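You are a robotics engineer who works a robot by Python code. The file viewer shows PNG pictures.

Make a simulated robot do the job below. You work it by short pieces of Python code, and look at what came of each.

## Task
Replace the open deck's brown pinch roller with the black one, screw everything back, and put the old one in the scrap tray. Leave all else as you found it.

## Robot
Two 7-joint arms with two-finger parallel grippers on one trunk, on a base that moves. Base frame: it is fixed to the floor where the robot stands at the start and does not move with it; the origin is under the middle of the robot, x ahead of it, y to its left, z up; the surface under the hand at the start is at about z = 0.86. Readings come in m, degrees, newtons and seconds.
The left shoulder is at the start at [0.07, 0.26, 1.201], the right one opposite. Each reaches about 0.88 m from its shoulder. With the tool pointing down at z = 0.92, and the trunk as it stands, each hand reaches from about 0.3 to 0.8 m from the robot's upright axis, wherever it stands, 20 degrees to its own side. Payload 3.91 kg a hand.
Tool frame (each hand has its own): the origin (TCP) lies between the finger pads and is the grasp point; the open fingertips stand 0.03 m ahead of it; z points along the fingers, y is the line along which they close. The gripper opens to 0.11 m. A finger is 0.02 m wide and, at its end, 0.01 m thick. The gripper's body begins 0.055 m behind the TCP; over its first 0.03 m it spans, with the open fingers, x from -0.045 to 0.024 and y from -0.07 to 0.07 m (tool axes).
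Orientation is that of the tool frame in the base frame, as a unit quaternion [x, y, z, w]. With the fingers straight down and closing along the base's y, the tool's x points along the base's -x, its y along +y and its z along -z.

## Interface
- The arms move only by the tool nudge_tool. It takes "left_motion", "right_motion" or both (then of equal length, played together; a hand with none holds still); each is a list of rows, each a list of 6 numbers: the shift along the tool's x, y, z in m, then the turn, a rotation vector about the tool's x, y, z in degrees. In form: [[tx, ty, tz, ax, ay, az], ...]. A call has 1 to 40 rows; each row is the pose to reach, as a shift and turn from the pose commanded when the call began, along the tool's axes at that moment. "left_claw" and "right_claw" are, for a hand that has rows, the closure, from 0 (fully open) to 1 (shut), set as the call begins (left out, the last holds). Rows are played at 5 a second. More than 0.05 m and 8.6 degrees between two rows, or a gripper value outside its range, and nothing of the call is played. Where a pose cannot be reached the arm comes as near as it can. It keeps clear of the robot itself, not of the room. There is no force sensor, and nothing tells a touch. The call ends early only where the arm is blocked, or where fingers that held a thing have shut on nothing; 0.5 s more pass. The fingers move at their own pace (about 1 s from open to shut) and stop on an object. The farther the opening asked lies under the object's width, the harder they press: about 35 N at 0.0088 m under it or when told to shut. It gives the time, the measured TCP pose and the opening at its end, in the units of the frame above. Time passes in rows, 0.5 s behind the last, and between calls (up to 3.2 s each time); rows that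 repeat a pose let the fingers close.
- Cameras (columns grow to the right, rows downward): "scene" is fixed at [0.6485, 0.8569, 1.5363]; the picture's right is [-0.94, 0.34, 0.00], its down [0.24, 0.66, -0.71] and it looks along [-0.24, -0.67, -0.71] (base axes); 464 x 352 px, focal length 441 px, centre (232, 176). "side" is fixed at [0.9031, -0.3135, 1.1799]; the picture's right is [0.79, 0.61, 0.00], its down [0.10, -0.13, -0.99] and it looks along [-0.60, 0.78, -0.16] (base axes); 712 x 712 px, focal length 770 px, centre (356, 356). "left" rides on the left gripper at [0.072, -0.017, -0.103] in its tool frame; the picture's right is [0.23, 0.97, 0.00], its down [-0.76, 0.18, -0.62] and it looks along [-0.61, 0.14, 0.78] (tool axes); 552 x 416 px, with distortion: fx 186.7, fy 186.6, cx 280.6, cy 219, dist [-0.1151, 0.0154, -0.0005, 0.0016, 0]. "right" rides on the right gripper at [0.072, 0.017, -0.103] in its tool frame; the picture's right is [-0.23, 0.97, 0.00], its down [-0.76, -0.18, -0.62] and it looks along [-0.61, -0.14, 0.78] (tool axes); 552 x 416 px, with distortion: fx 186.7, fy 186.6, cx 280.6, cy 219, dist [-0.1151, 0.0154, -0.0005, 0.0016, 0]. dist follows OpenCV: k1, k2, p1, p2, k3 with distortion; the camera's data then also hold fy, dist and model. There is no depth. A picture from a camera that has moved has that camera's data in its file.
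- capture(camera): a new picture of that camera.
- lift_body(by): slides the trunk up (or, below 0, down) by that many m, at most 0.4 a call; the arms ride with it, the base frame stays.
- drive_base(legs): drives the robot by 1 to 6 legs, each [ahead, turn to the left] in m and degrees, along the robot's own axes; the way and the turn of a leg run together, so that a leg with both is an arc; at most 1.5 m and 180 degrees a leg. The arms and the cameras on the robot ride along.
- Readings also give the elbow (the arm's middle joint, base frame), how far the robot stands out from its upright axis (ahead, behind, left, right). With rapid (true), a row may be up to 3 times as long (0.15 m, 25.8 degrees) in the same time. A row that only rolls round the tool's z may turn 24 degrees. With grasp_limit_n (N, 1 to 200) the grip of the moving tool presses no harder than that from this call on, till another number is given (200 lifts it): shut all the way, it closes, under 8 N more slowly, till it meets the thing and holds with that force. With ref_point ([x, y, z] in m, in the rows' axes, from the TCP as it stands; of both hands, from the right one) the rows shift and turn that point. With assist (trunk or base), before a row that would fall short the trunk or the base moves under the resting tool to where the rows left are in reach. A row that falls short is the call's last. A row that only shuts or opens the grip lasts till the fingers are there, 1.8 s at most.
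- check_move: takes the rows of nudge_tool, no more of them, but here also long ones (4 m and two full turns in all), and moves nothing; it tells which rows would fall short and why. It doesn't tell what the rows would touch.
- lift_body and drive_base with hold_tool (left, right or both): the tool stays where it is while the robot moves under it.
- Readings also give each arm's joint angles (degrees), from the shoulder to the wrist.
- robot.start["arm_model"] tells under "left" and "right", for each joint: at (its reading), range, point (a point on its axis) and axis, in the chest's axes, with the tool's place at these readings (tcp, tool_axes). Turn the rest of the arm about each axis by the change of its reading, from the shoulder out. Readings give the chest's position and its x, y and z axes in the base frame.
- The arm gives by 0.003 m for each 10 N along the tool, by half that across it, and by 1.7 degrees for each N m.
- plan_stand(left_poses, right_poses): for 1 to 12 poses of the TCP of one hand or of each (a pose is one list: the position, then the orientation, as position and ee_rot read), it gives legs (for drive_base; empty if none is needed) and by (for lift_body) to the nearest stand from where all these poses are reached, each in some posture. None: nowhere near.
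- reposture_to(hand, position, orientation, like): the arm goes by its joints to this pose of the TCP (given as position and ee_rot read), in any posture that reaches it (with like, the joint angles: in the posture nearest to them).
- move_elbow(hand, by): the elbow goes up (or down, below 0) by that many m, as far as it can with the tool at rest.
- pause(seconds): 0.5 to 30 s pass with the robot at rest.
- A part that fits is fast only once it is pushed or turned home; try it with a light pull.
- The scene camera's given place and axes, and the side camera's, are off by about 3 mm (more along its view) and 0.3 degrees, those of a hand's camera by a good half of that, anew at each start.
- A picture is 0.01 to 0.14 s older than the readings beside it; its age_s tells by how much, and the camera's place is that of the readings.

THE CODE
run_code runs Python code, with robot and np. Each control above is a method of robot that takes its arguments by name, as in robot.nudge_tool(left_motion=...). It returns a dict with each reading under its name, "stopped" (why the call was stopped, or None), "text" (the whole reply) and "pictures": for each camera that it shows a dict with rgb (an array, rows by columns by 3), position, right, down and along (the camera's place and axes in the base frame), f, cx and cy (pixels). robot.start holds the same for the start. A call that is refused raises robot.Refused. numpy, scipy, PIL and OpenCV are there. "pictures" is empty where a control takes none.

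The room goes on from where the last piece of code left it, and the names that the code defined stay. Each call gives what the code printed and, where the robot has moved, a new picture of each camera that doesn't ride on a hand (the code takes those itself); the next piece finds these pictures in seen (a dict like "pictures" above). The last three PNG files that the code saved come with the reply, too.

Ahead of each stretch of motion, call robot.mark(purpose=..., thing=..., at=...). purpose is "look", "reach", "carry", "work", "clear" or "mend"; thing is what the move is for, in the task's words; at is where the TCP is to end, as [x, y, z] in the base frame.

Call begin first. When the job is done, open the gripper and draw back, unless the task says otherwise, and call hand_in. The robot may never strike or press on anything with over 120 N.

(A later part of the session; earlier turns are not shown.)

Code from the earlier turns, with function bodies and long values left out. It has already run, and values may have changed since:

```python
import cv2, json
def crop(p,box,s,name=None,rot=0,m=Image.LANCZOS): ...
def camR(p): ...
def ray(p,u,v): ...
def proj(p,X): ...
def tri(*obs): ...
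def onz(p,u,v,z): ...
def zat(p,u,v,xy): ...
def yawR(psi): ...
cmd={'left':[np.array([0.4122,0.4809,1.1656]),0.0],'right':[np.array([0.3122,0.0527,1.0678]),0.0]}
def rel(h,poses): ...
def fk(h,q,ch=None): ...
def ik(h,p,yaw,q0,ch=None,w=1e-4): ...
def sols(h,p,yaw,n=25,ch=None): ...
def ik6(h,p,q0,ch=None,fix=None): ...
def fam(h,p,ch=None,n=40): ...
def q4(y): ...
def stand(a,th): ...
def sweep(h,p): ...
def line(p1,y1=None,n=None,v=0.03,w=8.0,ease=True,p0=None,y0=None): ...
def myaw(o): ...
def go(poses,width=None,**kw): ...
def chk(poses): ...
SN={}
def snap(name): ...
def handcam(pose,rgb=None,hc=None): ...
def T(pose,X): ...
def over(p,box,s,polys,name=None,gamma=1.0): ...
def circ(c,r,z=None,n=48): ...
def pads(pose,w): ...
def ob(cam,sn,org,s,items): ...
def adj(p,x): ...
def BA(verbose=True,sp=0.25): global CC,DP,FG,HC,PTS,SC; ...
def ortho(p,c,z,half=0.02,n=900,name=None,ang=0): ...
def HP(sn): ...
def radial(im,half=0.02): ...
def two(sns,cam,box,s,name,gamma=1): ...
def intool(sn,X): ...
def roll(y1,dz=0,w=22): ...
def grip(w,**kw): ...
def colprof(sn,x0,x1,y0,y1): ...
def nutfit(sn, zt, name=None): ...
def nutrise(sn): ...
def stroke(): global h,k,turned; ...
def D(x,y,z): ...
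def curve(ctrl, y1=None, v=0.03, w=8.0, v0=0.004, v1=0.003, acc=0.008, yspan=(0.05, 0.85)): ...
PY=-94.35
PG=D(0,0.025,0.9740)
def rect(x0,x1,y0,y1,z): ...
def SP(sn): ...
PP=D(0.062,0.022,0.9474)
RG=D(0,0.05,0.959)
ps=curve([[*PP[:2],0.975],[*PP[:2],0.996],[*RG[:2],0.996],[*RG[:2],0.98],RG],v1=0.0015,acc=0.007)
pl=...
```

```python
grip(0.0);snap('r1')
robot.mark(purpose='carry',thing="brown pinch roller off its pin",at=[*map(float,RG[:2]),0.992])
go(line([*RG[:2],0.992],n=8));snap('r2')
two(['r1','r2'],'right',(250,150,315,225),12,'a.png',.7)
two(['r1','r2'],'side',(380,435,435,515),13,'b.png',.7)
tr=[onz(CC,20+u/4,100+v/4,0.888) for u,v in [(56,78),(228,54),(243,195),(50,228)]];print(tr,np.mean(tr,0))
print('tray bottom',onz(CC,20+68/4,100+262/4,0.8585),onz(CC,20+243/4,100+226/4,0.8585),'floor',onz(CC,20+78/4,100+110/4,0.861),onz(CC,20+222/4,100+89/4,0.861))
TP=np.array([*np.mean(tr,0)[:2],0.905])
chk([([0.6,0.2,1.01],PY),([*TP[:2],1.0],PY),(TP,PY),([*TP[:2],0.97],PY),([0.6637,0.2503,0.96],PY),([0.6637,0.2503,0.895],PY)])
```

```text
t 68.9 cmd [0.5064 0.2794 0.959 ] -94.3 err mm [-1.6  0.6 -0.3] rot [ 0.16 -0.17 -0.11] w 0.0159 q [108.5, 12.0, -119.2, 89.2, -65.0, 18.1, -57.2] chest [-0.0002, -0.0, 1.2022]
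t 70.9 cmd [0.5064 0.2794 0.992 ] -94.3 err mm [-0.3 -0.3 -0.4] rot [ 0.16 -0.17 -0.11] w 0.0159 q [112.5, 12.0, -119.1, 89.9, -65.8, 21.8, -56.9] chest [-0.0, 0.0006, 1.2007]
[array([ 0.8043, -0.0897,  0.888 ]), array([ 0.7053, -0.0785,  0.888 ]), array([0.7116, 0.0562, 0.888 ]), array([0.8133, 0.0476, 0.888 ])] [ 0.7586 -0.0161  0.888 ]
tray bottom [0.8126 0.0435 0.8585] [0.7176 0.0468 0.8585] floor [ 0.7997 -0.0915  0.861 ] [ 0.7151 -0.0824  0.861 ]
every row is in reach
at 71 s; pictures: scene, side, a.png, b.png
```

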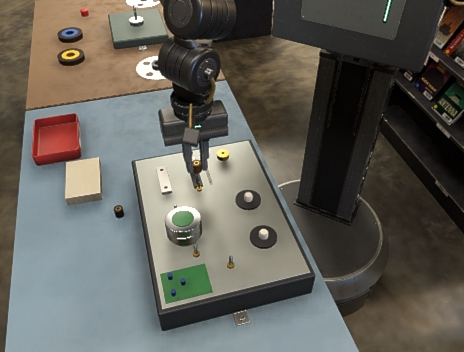

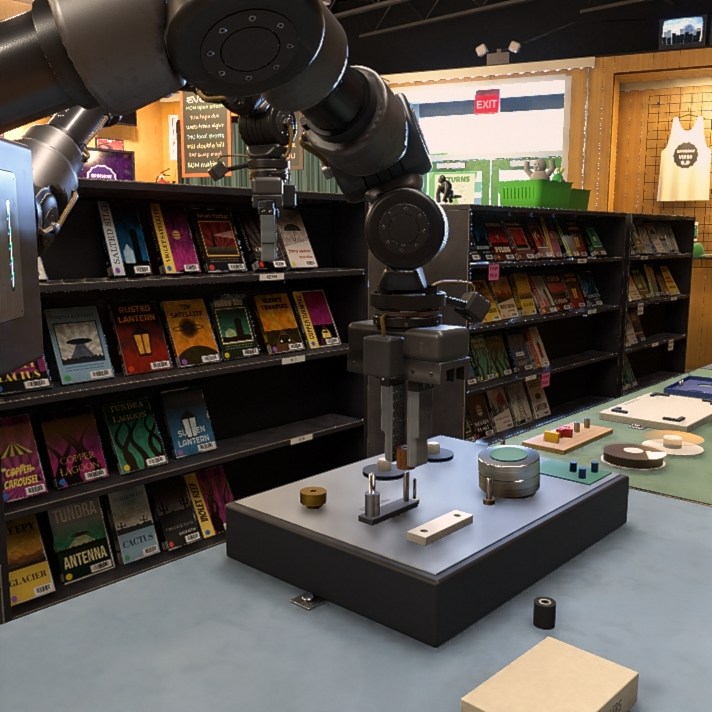

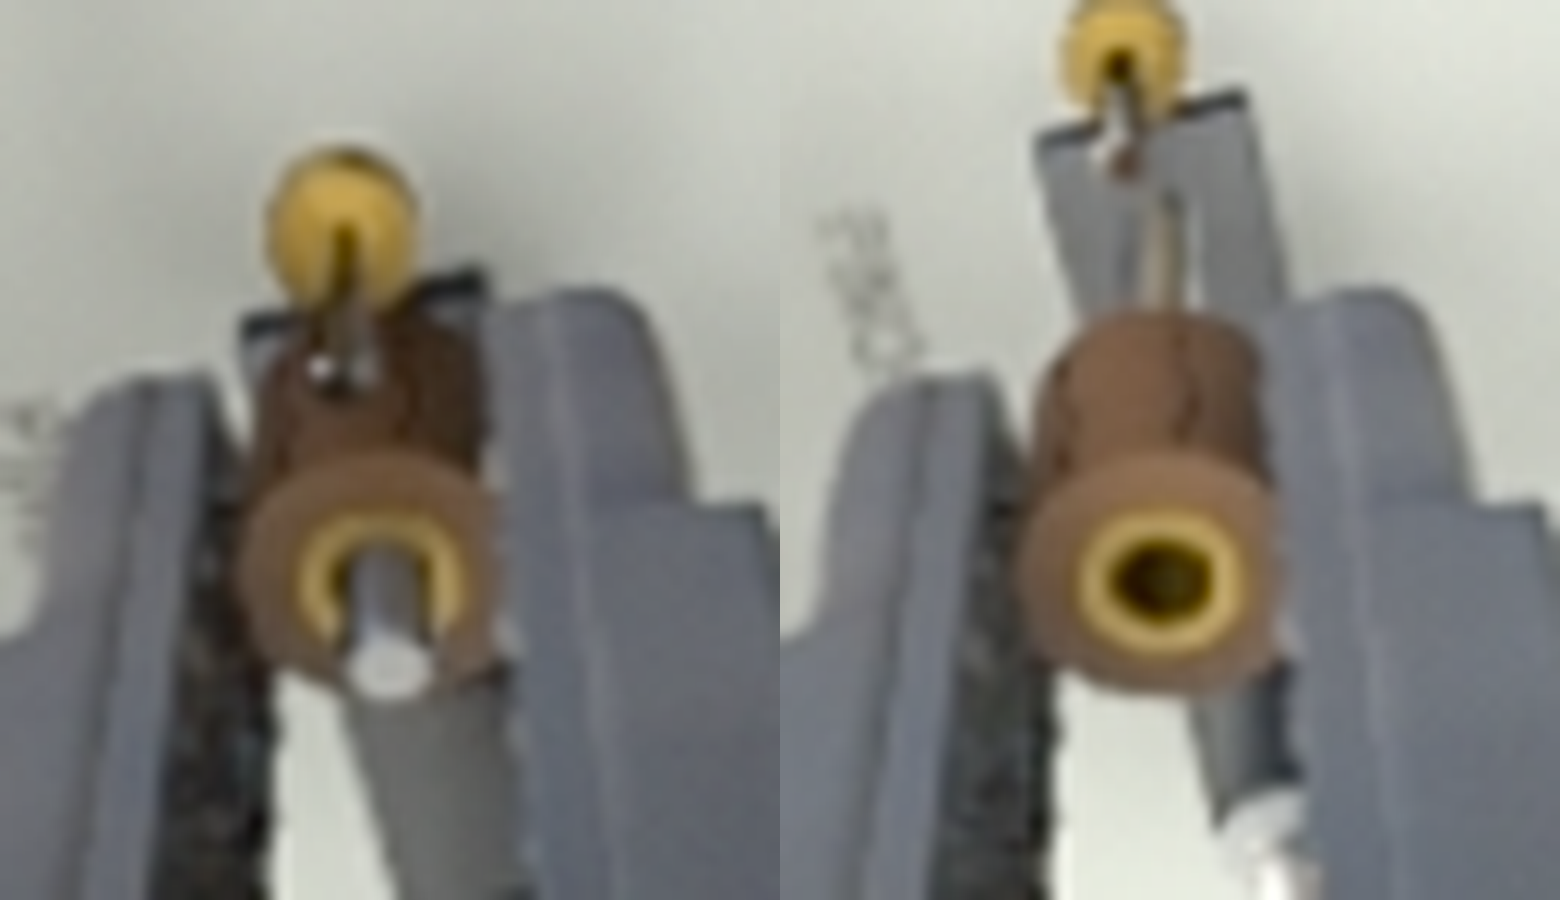

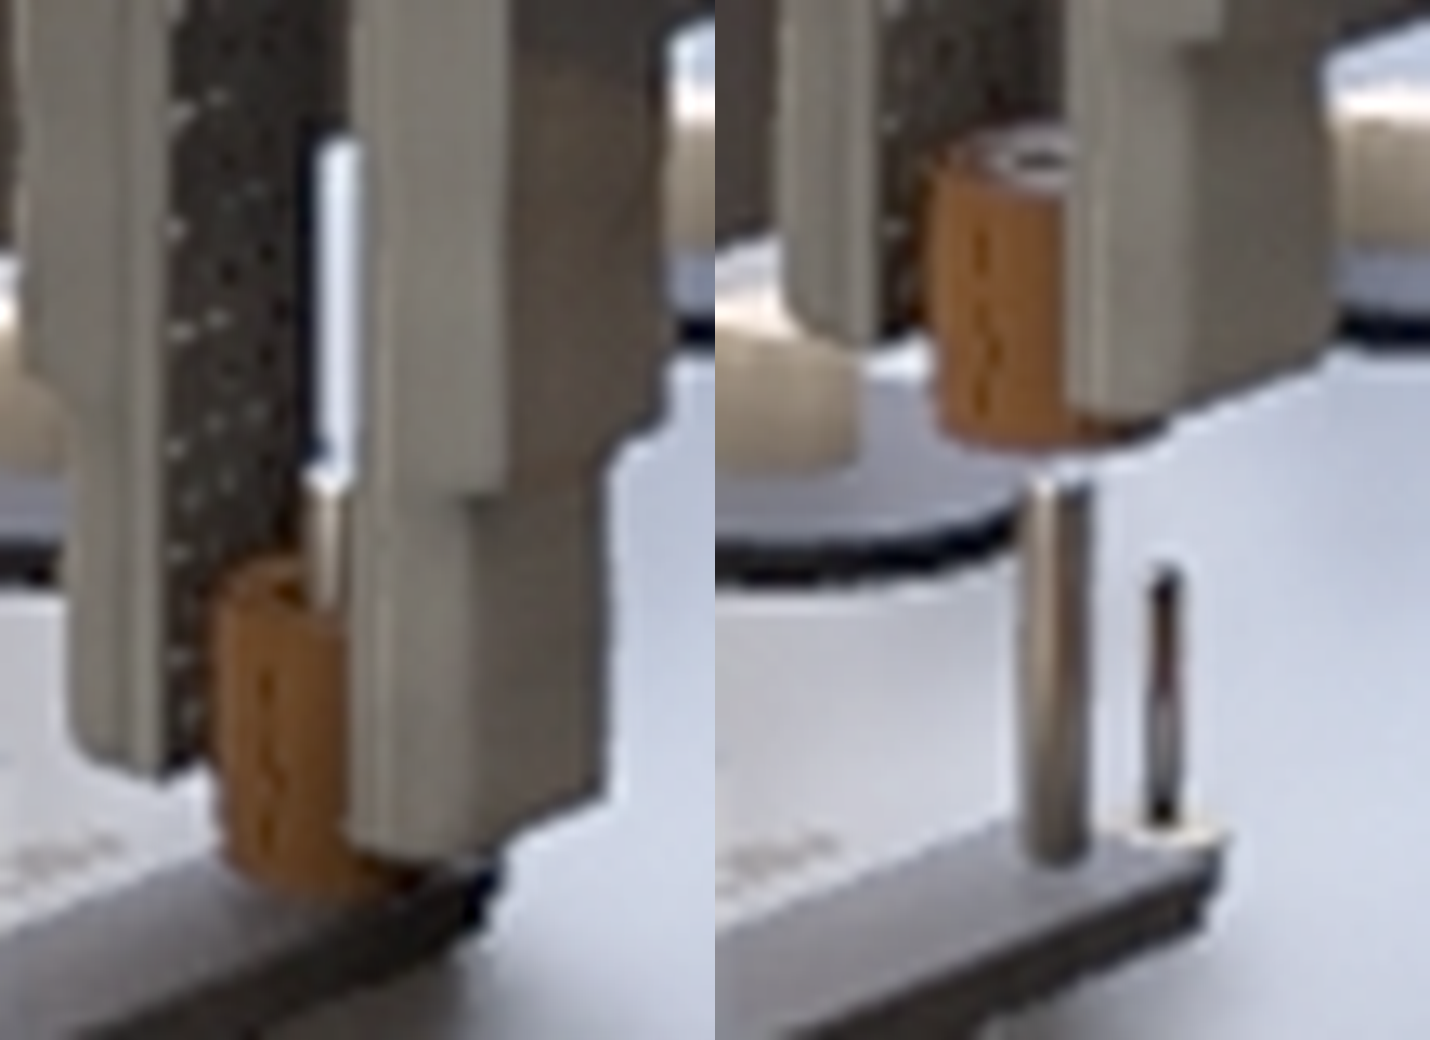

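```python
TP=np.array([0.758,-0.008,0.8982])
robot.mark(purpose='carry',thing="old brown pinch roller to the scrap tray",at=list(map(float,TP)))
ps=curve([[0.515,0.275,1.015],[0.63,0.14,1.015],[*TP[:2],0.985],[*TP[:2],0.93],TP],v=0.04,v1=0.002,acc=0.009);print(len(ps))
go(ps);snap('t0')
crop(SN['t0']['right'],(130,60,430,270),4,'a.png')
crop(SN['t0']['scene'],(20,90,110,180),10,'b.png')
```

```text
18
t 74.8 cmd [ 0.758  -0.008   0.8982] -94.3 err mm [-1.5  0.3  1.5] rot [-0.16  0.01 -0.19] w 0.0159 q [102.3, 49.0, -124.9, 72.6, -67.9, 15.0, -109.8] chest [0.0003, 0.0006, 1.202]
at 75 s; pictures: scene, side, a.png, b.png
```

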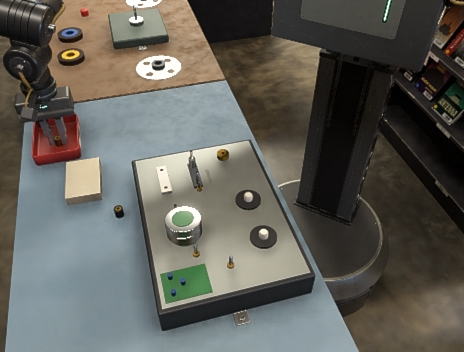

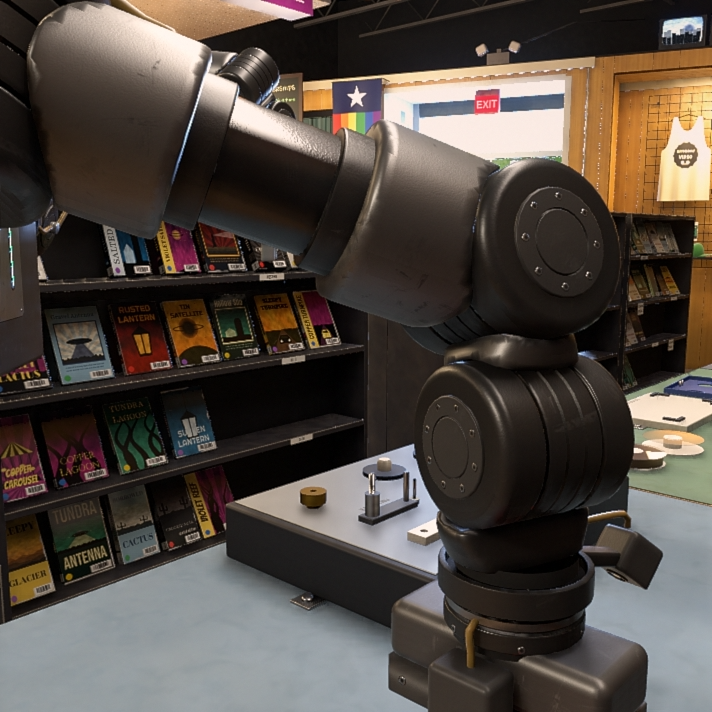

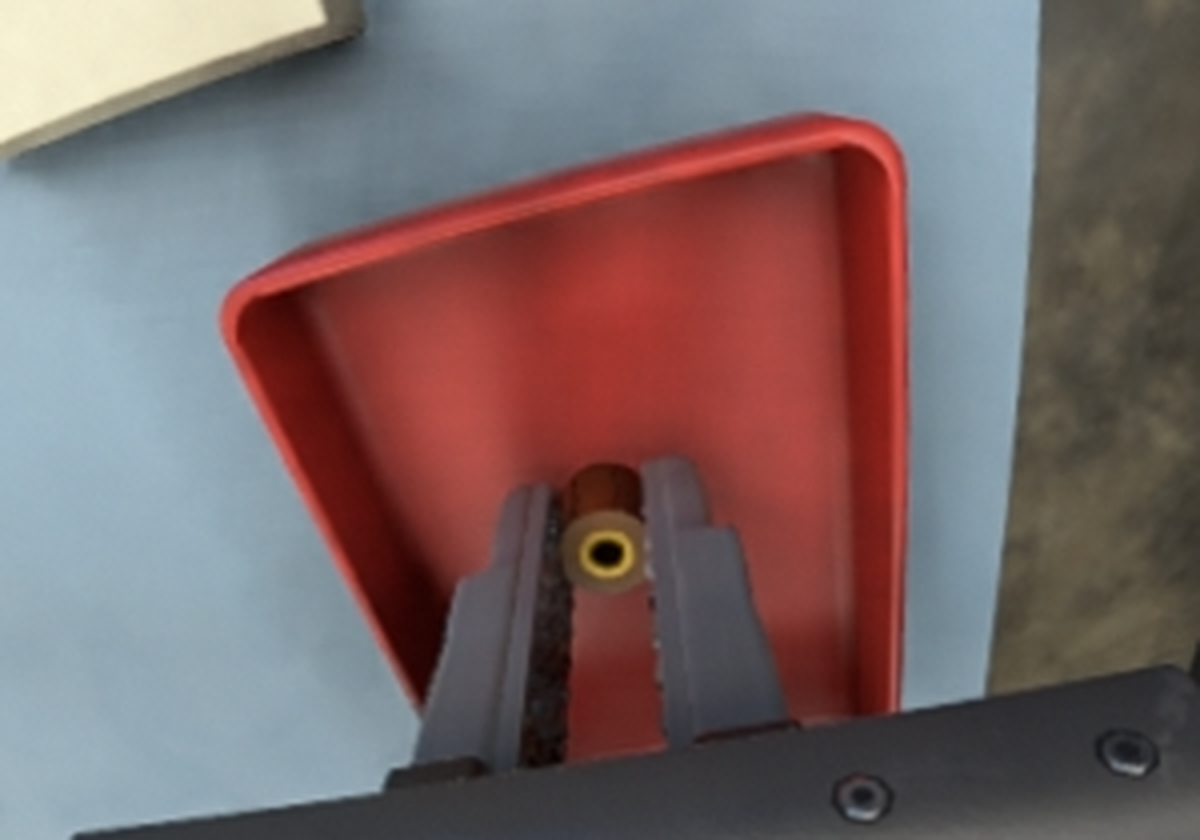

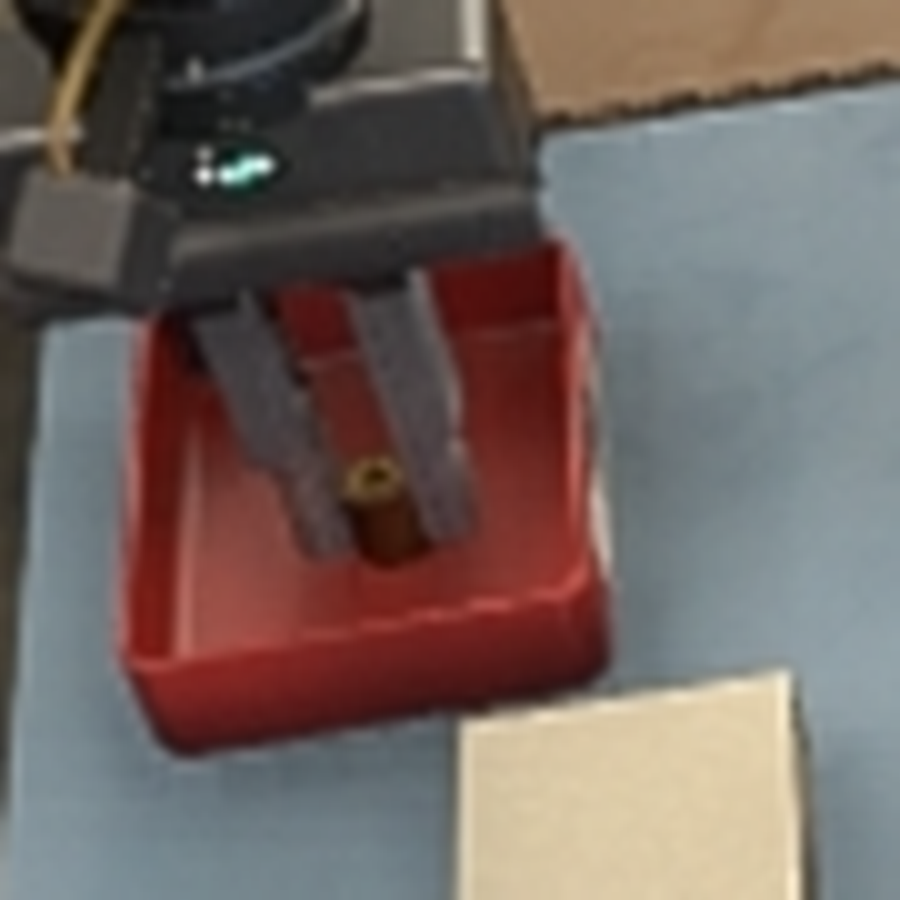

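```python
robot.mark(purpose='clear',thing="old roller in the scrap tray",at=list(map(float,TP)))
grip(0.029);snap('t1')
BG=np.array([0.6638,0.2504,0.8951])
robot.mark(purpose='reach',thing="new black pinch roller",at=list(map(float,BG)))
ps=curve([[*TP[:2],0.93],[0.75,0.015,0.965],[0.668,0.24,0.965],[*BG[:2],0.935],[*BG[:2],0.914]],v=0.04,v1=0.002,acc=0.009);print(len(ps))
go(ps);snap('b0')
B=PTS['black']
pl=[(circ(B,.009),'lime'),(circ(B,.009,B[2]-0.02),'lime'),(B,'red')]+pads(cmd['right'],0.0308)
over(SP('b0'),(505,560,585,640),12,pl,'a.png',.7)
over(HP('b0'),(220,140,330,230),11,pl,'b.png',.7)
crop(SN['b0']['scene'],(20,100,110,180),8,'c.png')
```

```text
t 75.6 cmd [ 0.758  -0.008   0.8982] -94.3 err mm [-1.5  0.6  1.3] rot [-0.16  0.01 -0.19] w 0.0291 q [102.3, 49.0, -124.9, 72.6, -67.8, 14.9, -109.7] chest [0.0001, 0.001, 1.2019]
15
t 79.1 cmd [0.6638 0.2504 0.914 ] -94.3 err mm [ 0.  -1.1  0.8] rot [-0.16  0.01 -0.19] w 0.0291 q [98.4, 14.9, -122.3, 55.6, -69.2, 23.3, -91.1] chest [0.0001, 0.0009, 1.2024]
at 79 s; pictures: scene, side, a.png, b.png, c.png
```

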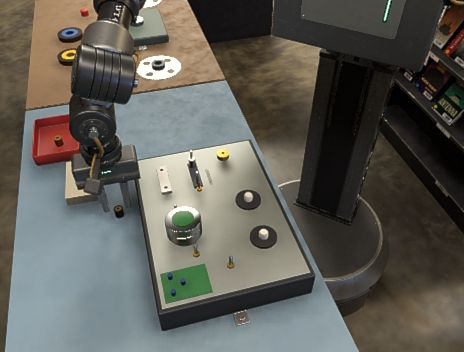

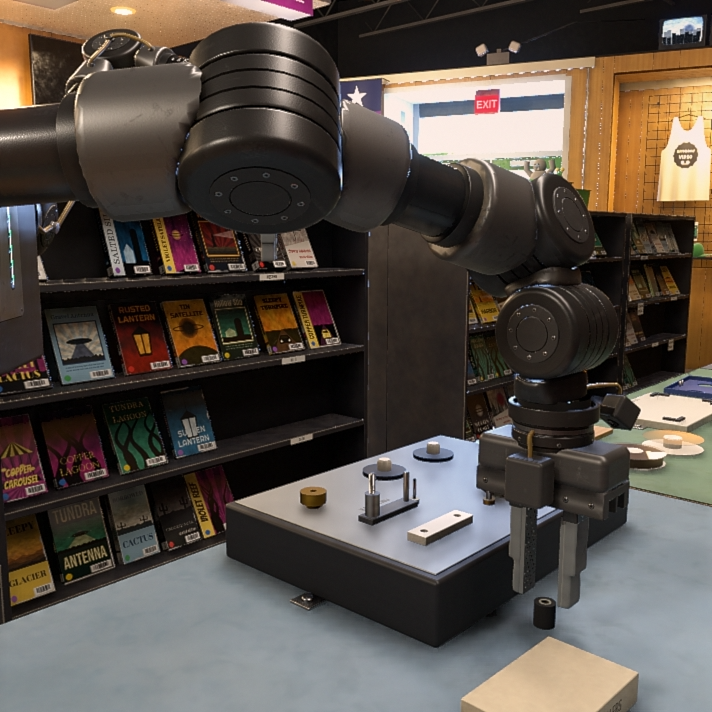

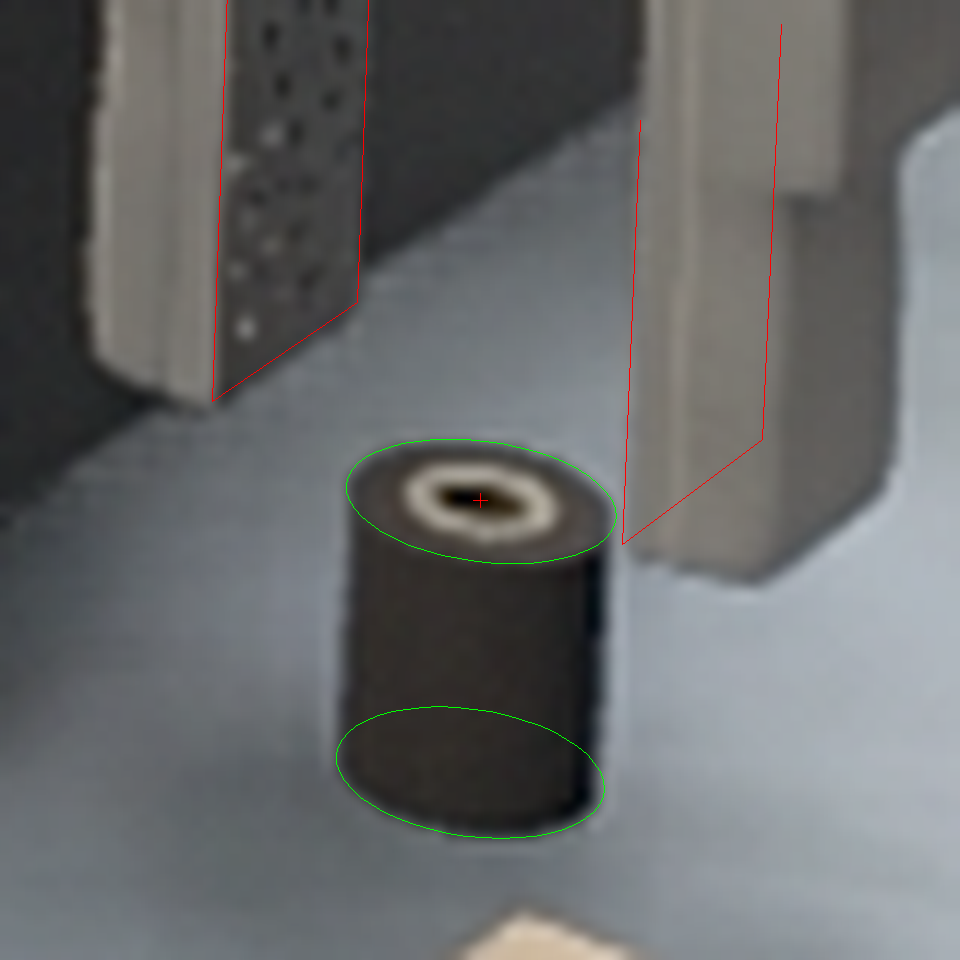

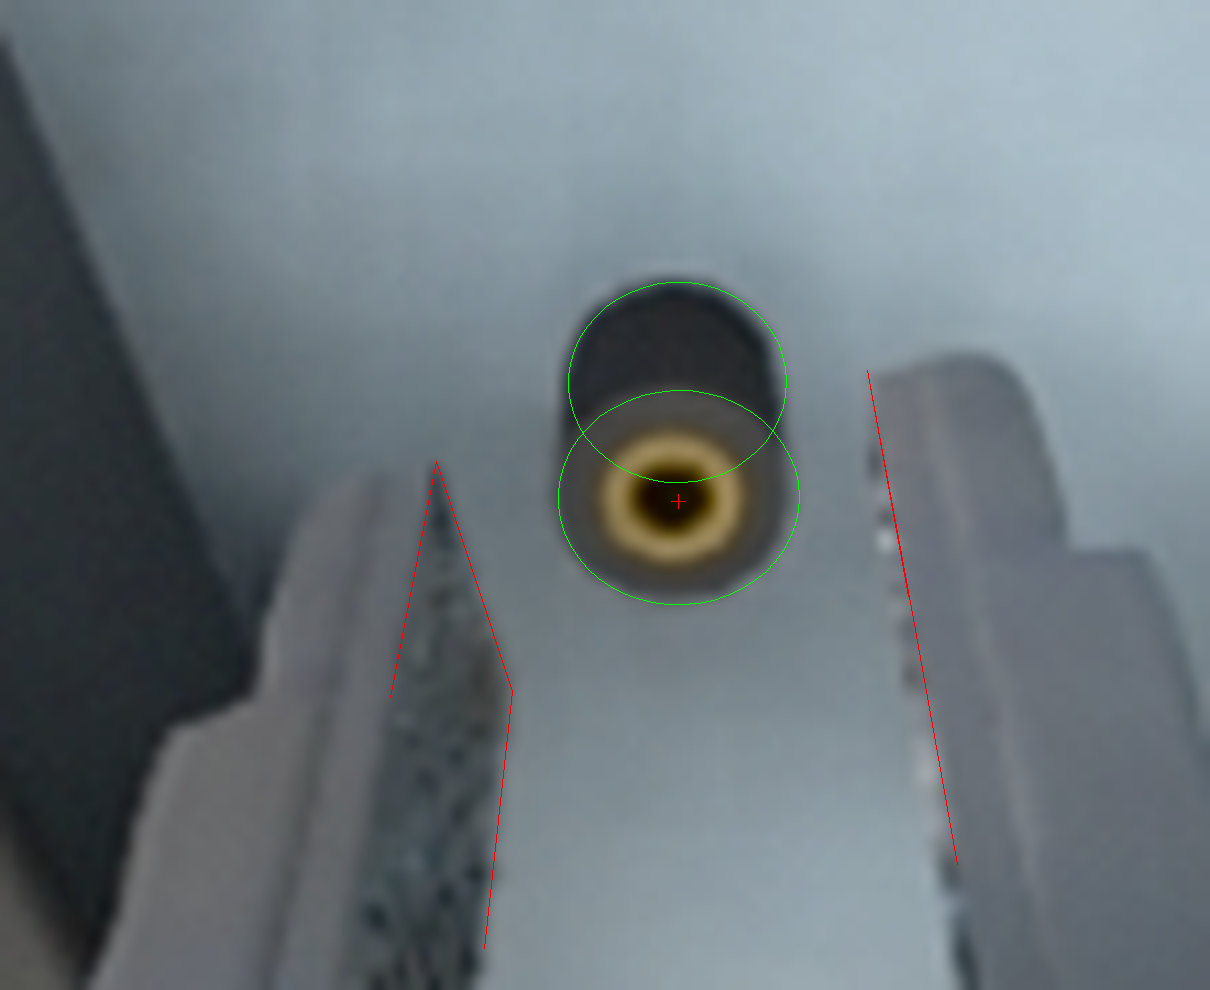

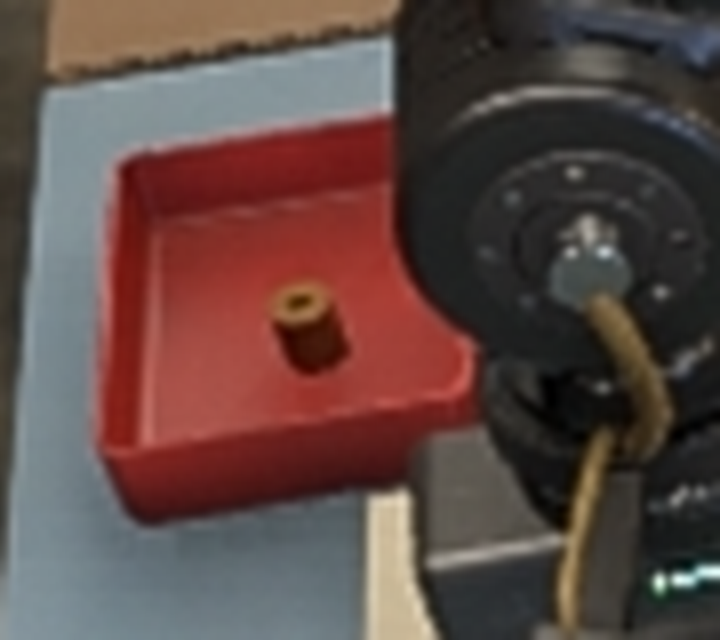

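```python
BG=np.array([0.6634,0.2509,0.8952])
go(line(BG,n=5));snap('b1')
grip(0.0);snap('b2')
def ringfit(sn,c0=(281.9,198.3)):
    rgb=SN[sn]['right']['rgb'].astype(np.float32);Y=rgb@np.array([.3,.59,.11],np.float32)
    c=np.array(c0)
    for it in range(4):
        a=np.radians(np.arange(0,360,6.));rr=np.arange(3.6,7.6,0.02)
        mx=(c[0]-.5+np.outer(np.cos(a),rr)).astype(np.float32);my=(c[1]-.5+.85*np.outer(np.sin(a),rr)).astype(np.float32)
        s=cv2.GaussianBlur(cv2.remap(Y,mx,my,cv2.INTER_CUBIC),(41,1),10);r=rr[s.argmax(1)]
        k_=np.linalg.lstsq(np.stack([0*a+1,np.cos(a),np.sin(a)],1),r,rcond=None)[0];c=c+k_[1:]*[1,.85]
    return c.round(2),k_[0].round(2)
for k_ in ('r2','t0','b1','b2'): print(k_,ringfit(k_))
two(['r2','b2'],'right',(250,150,315,225),12,'a.png',.7)
two(['b1','b2'],'side',(515,570,580,640),12,'b.png',.7)
```

```text
t 80.4 cmd [0.6634 0.2509 0.8952] -94.3 err mm [0.  0.9 0.5] rot [-0.16  0.01 -0.27] w 0.0291 q [96.5, 14.5, -122.5, 54.6, -67.7, 22.5, -91.1] chest [0.0002, 0.0011, 1.2024]
t 80.9 cmd [0.6634 0.2509 0.8952] -94.3 err mm [-1.3 -0.5  1.4] rot [-0.16  0.01 -0.19] w 0.0167 q [96.5, 14.7, -122.4, 54.9, -67.7, 22.3, -91.0] chest [0.0002, 0.001, 1.2024]
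r2 (array([281.73, 198.48]), np.float64(5.65))
t0 (array([281.74, 198.48]), np.float64(5.64))
b1 (array([282.6 , 198.21]), np.float64(5.59))
b2 (array([281.73, 198.04]), np.float64(5.62))
at 81 s; pictures: scene, side, a.png, b.png
```

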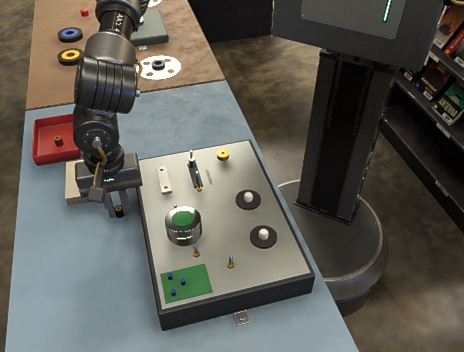

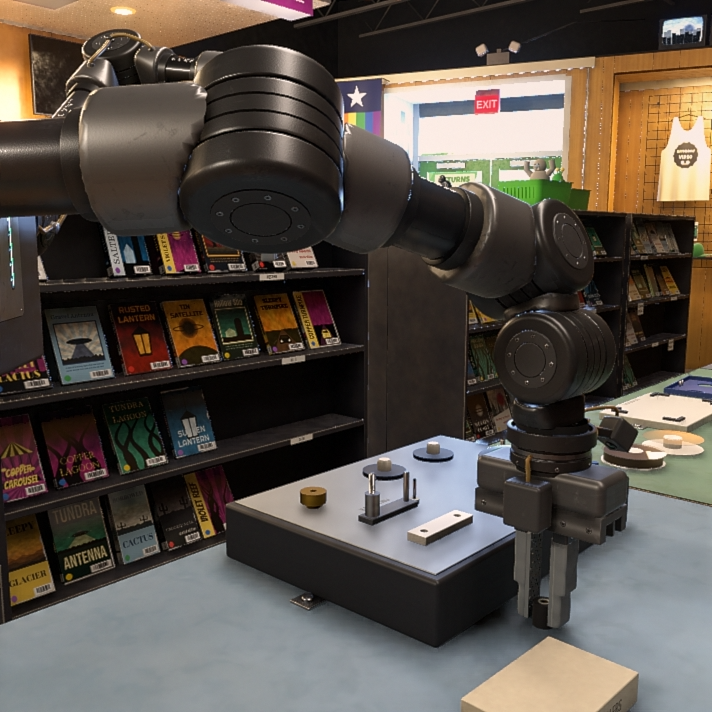

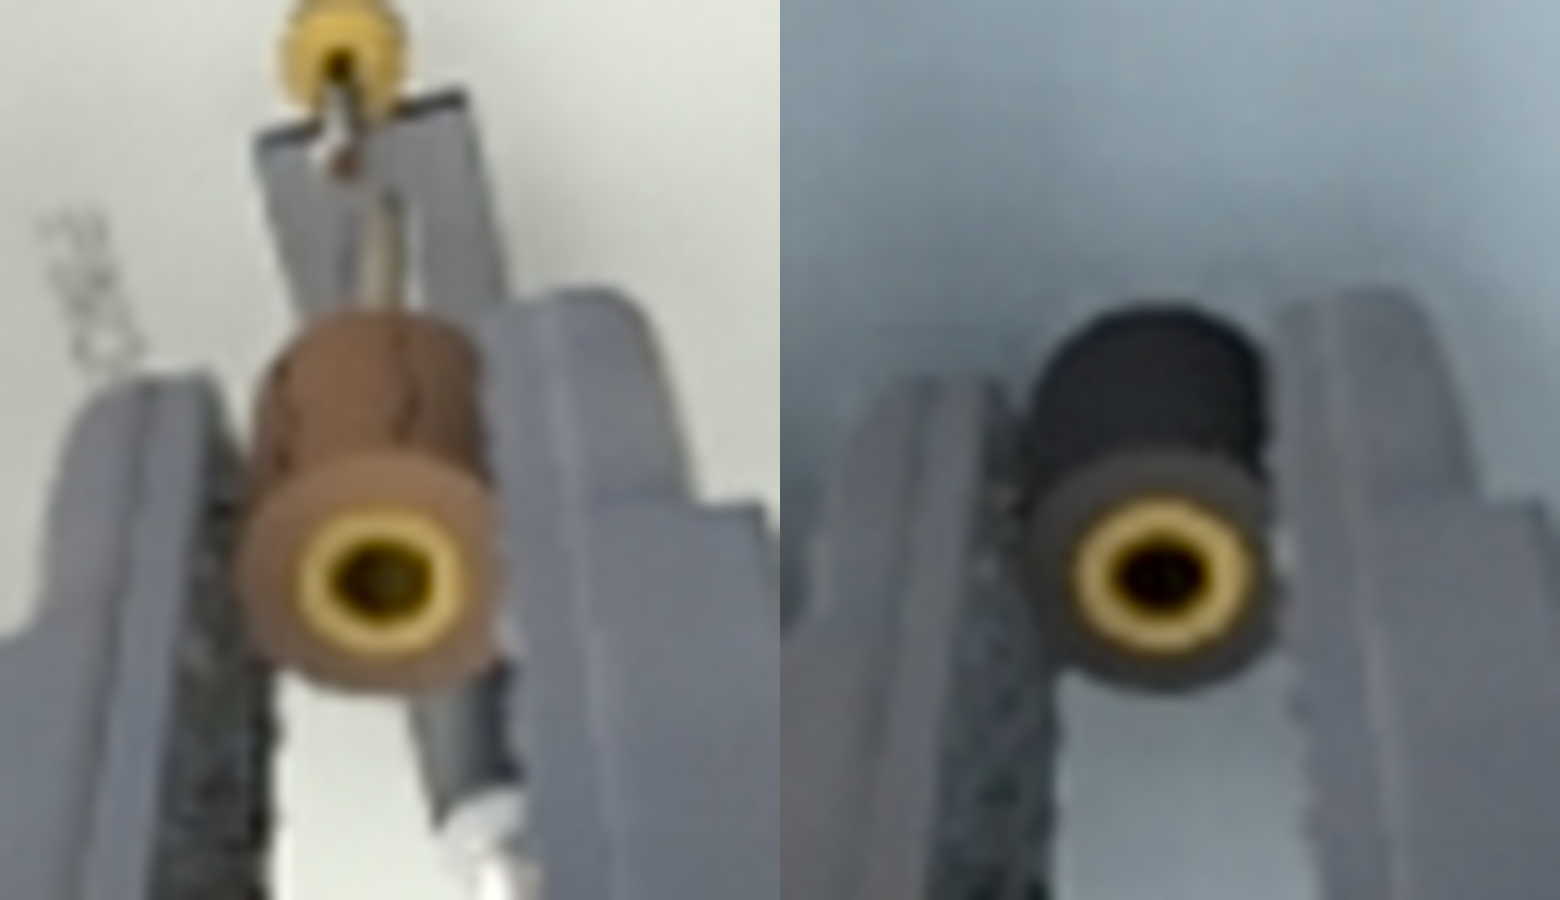

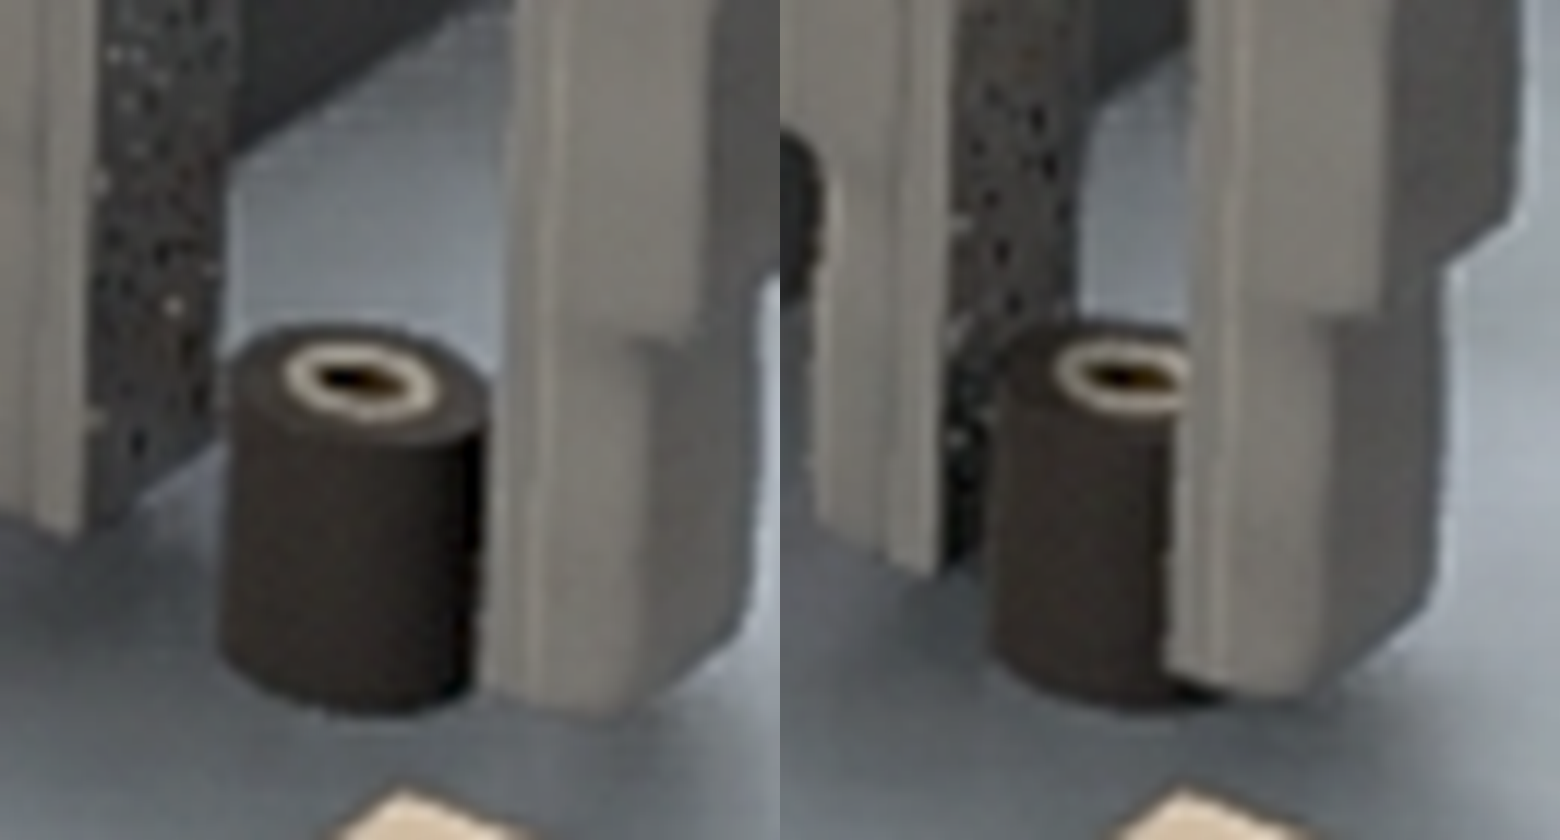

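```python
robot.mark(purpose='carry',thing="new black pinch roller onto its pin",at=list(map(float,RG)))
ps=curve([[*BG[:2],0.95],[*BG[:2],1.008],[*RG[:2],1.008],[*RG[:2],0.998],[*RG[:2],0.992]],v=0.035,v1=0.0005,acc=0.005);print(len(ps))
go(ps);snap('b3')
print(ringfit('r2'),ringfit('b3'))
def shift(a,b,cam,box):
    def g(k):
        Y=SN[k][cam]['rgb'].astype(np.float32)@np.array([.3,.59,.11],np.float32);return Y-cv2.GaussianBlur(Y,(0,0),3)
    A,B_=g(a),g(b);x0,y0,x1,y1=box;gx,gy=np.meshgrid(np.arange(x0,x1),np.arange(y0,y1))
    from scipy.ndimage import map_coordinates
    from scipy.optimize import minimize
    t=A[y0:y1,x0:x1].ravel();Bs=B_[y0-12:y1+12,x0-12:x1+12]
    f=lambda s:-np.corrcoef(t,map_coordinates(Bs,[gy.ravel()-y0+12+s[1],gx.ravel()-x0+12+s[0]],order=3))[0,1]
    s0=min([(i,j) for i in range(-4,5) for j in range(-4,5)],key=f)
    r=minimize(f,np.array(s0)+.01,method='Nelder-Mead',options={'initial_simplex':np.array(s0)+np.array([[0,0],[.4,0],[0,.4]])});return r.x.round(2),round(-r.fun,3)
print('capstan base',shift('r2','b3','right',(268,146,292,163)),'text',shift('r2','b3','right',(249,164,264,178)),'stud',shift('r2','b3','right',(282,212,293,228)))
print('side near finger',shift('r2','b3','side',(409,430,432,469)),'far finger',shift('r2','b3','side',(380,430,395,464)))
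two(['r2','b3'],'right',(250,140,315,225),12,'a.png',.7)
two(['r2','b3'],'side',(380,435,435,495),14,'b.png',.6)
```

```text
17
t 84.7 cmd [0.5064 0.2794 0.992 ] -94.3 err mm [-1.   0.2  1.5] rot [-0.16  0.01 -0.27] w 0.0166 q [109.7, 12.8, -114.3, 88.3, -71.1, 19.8, -59.2] chest [0.0, 0.0011, 1.2023]
(array([281.73, 198.48]), np.float64(5.65)) (array([281.74, 198.02]), np.float64(5.63))
capstan base (array([-0.34, -0.08]), np.float64(0.824)) text (array([-0.39, -0.07]), np.float64(0.971)) stud (array([-0.36,  0.11]), np.float64(0.859))
side near finger (array([0.53, 0.07]), np.float64(0.983)) far finger (array([0.42, 0.04]), np.float64(0.959))
at 85 s; pictures: scene, side, a.png, b.png
```

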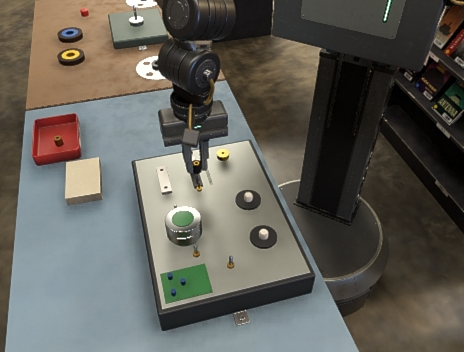

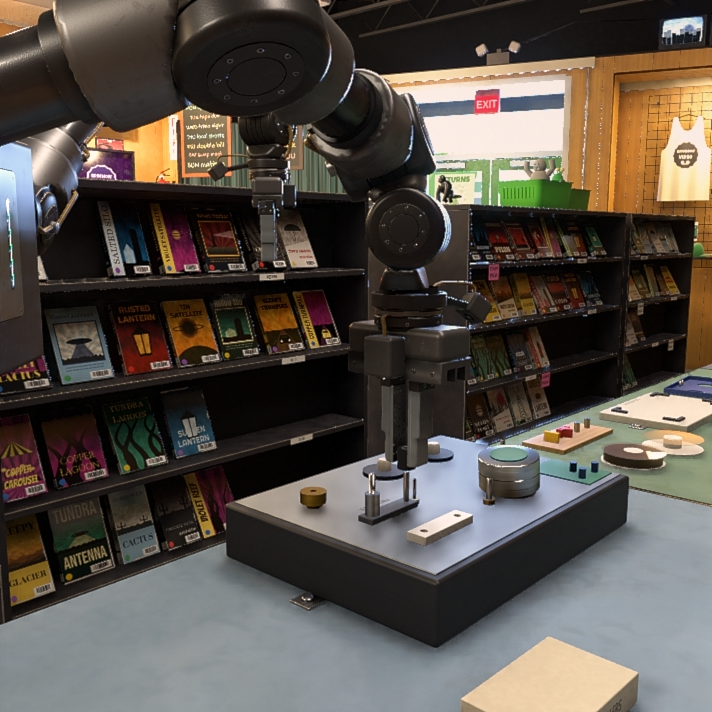

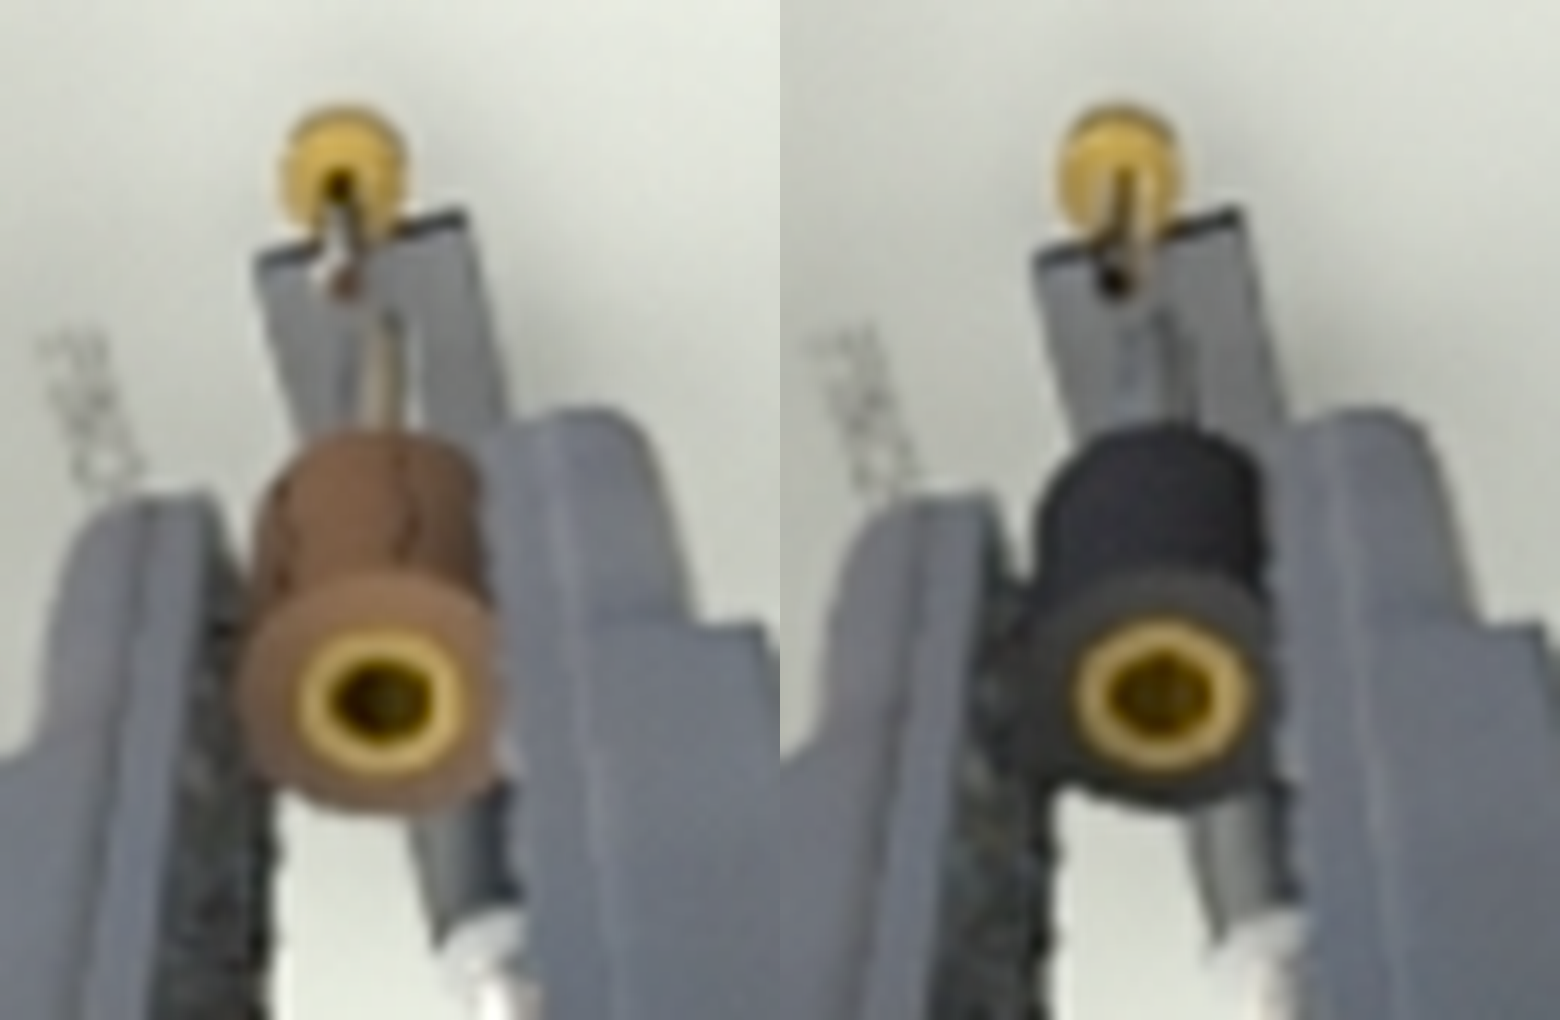

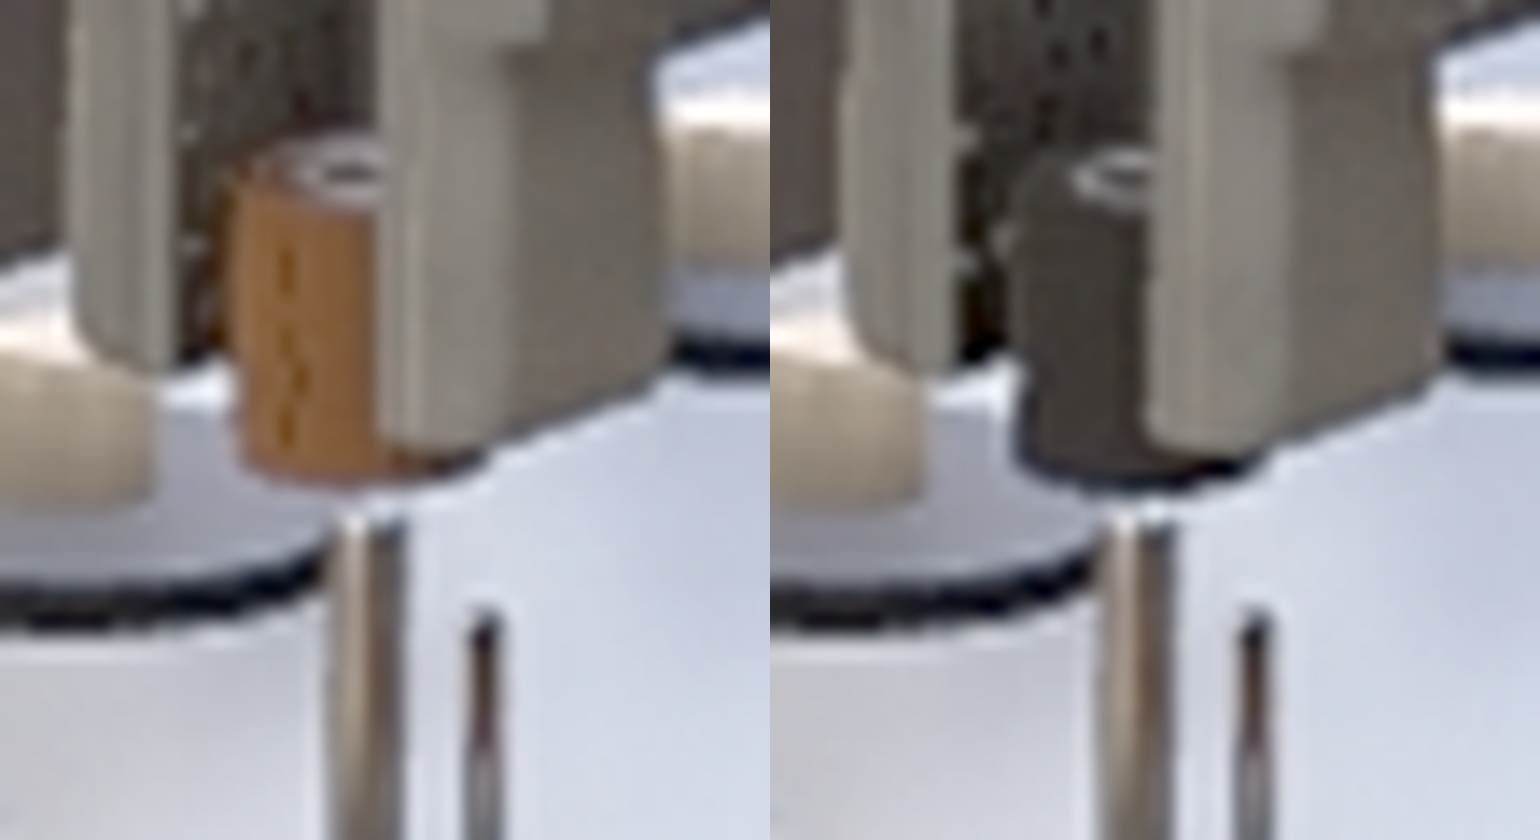

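```python
RI=RG[:2]+[-0.0003,-0.0002]
go([(np.array([*RI,z]),PY) for z in (0.9912,0.9902,0.9892,0.9880,0.9865,0.985,0.984)]);snap('b4')
print(ringfit('b4'))
pl=pads(cmd['right'],0.0184)+[(circ(D(0,.05,.984-.0372),.009),'lime')]
over(SP('b4'),(380,440,435,510),14,pl,'b.png',.6)
two(['b3','b4'],'right',(250,140,315,225),12,'a.png',.7)
```

```text
t 86.2 cmd [0.5061 0.2792 0.984 ] -94.3 err mm [-1.4  0.8  1.4] rot [-0.16  0.01 -0.27] w 0.0166 q [109.0, 12.8, -114.5, 88.2, -70.7, 19.1, -59.1] chest [0.0001, -0.0, 1.2015]
(array([281.73, 198.03]), np.float64(5.63))
at 86 s; pictures: scene, side, b.png, a.png
```

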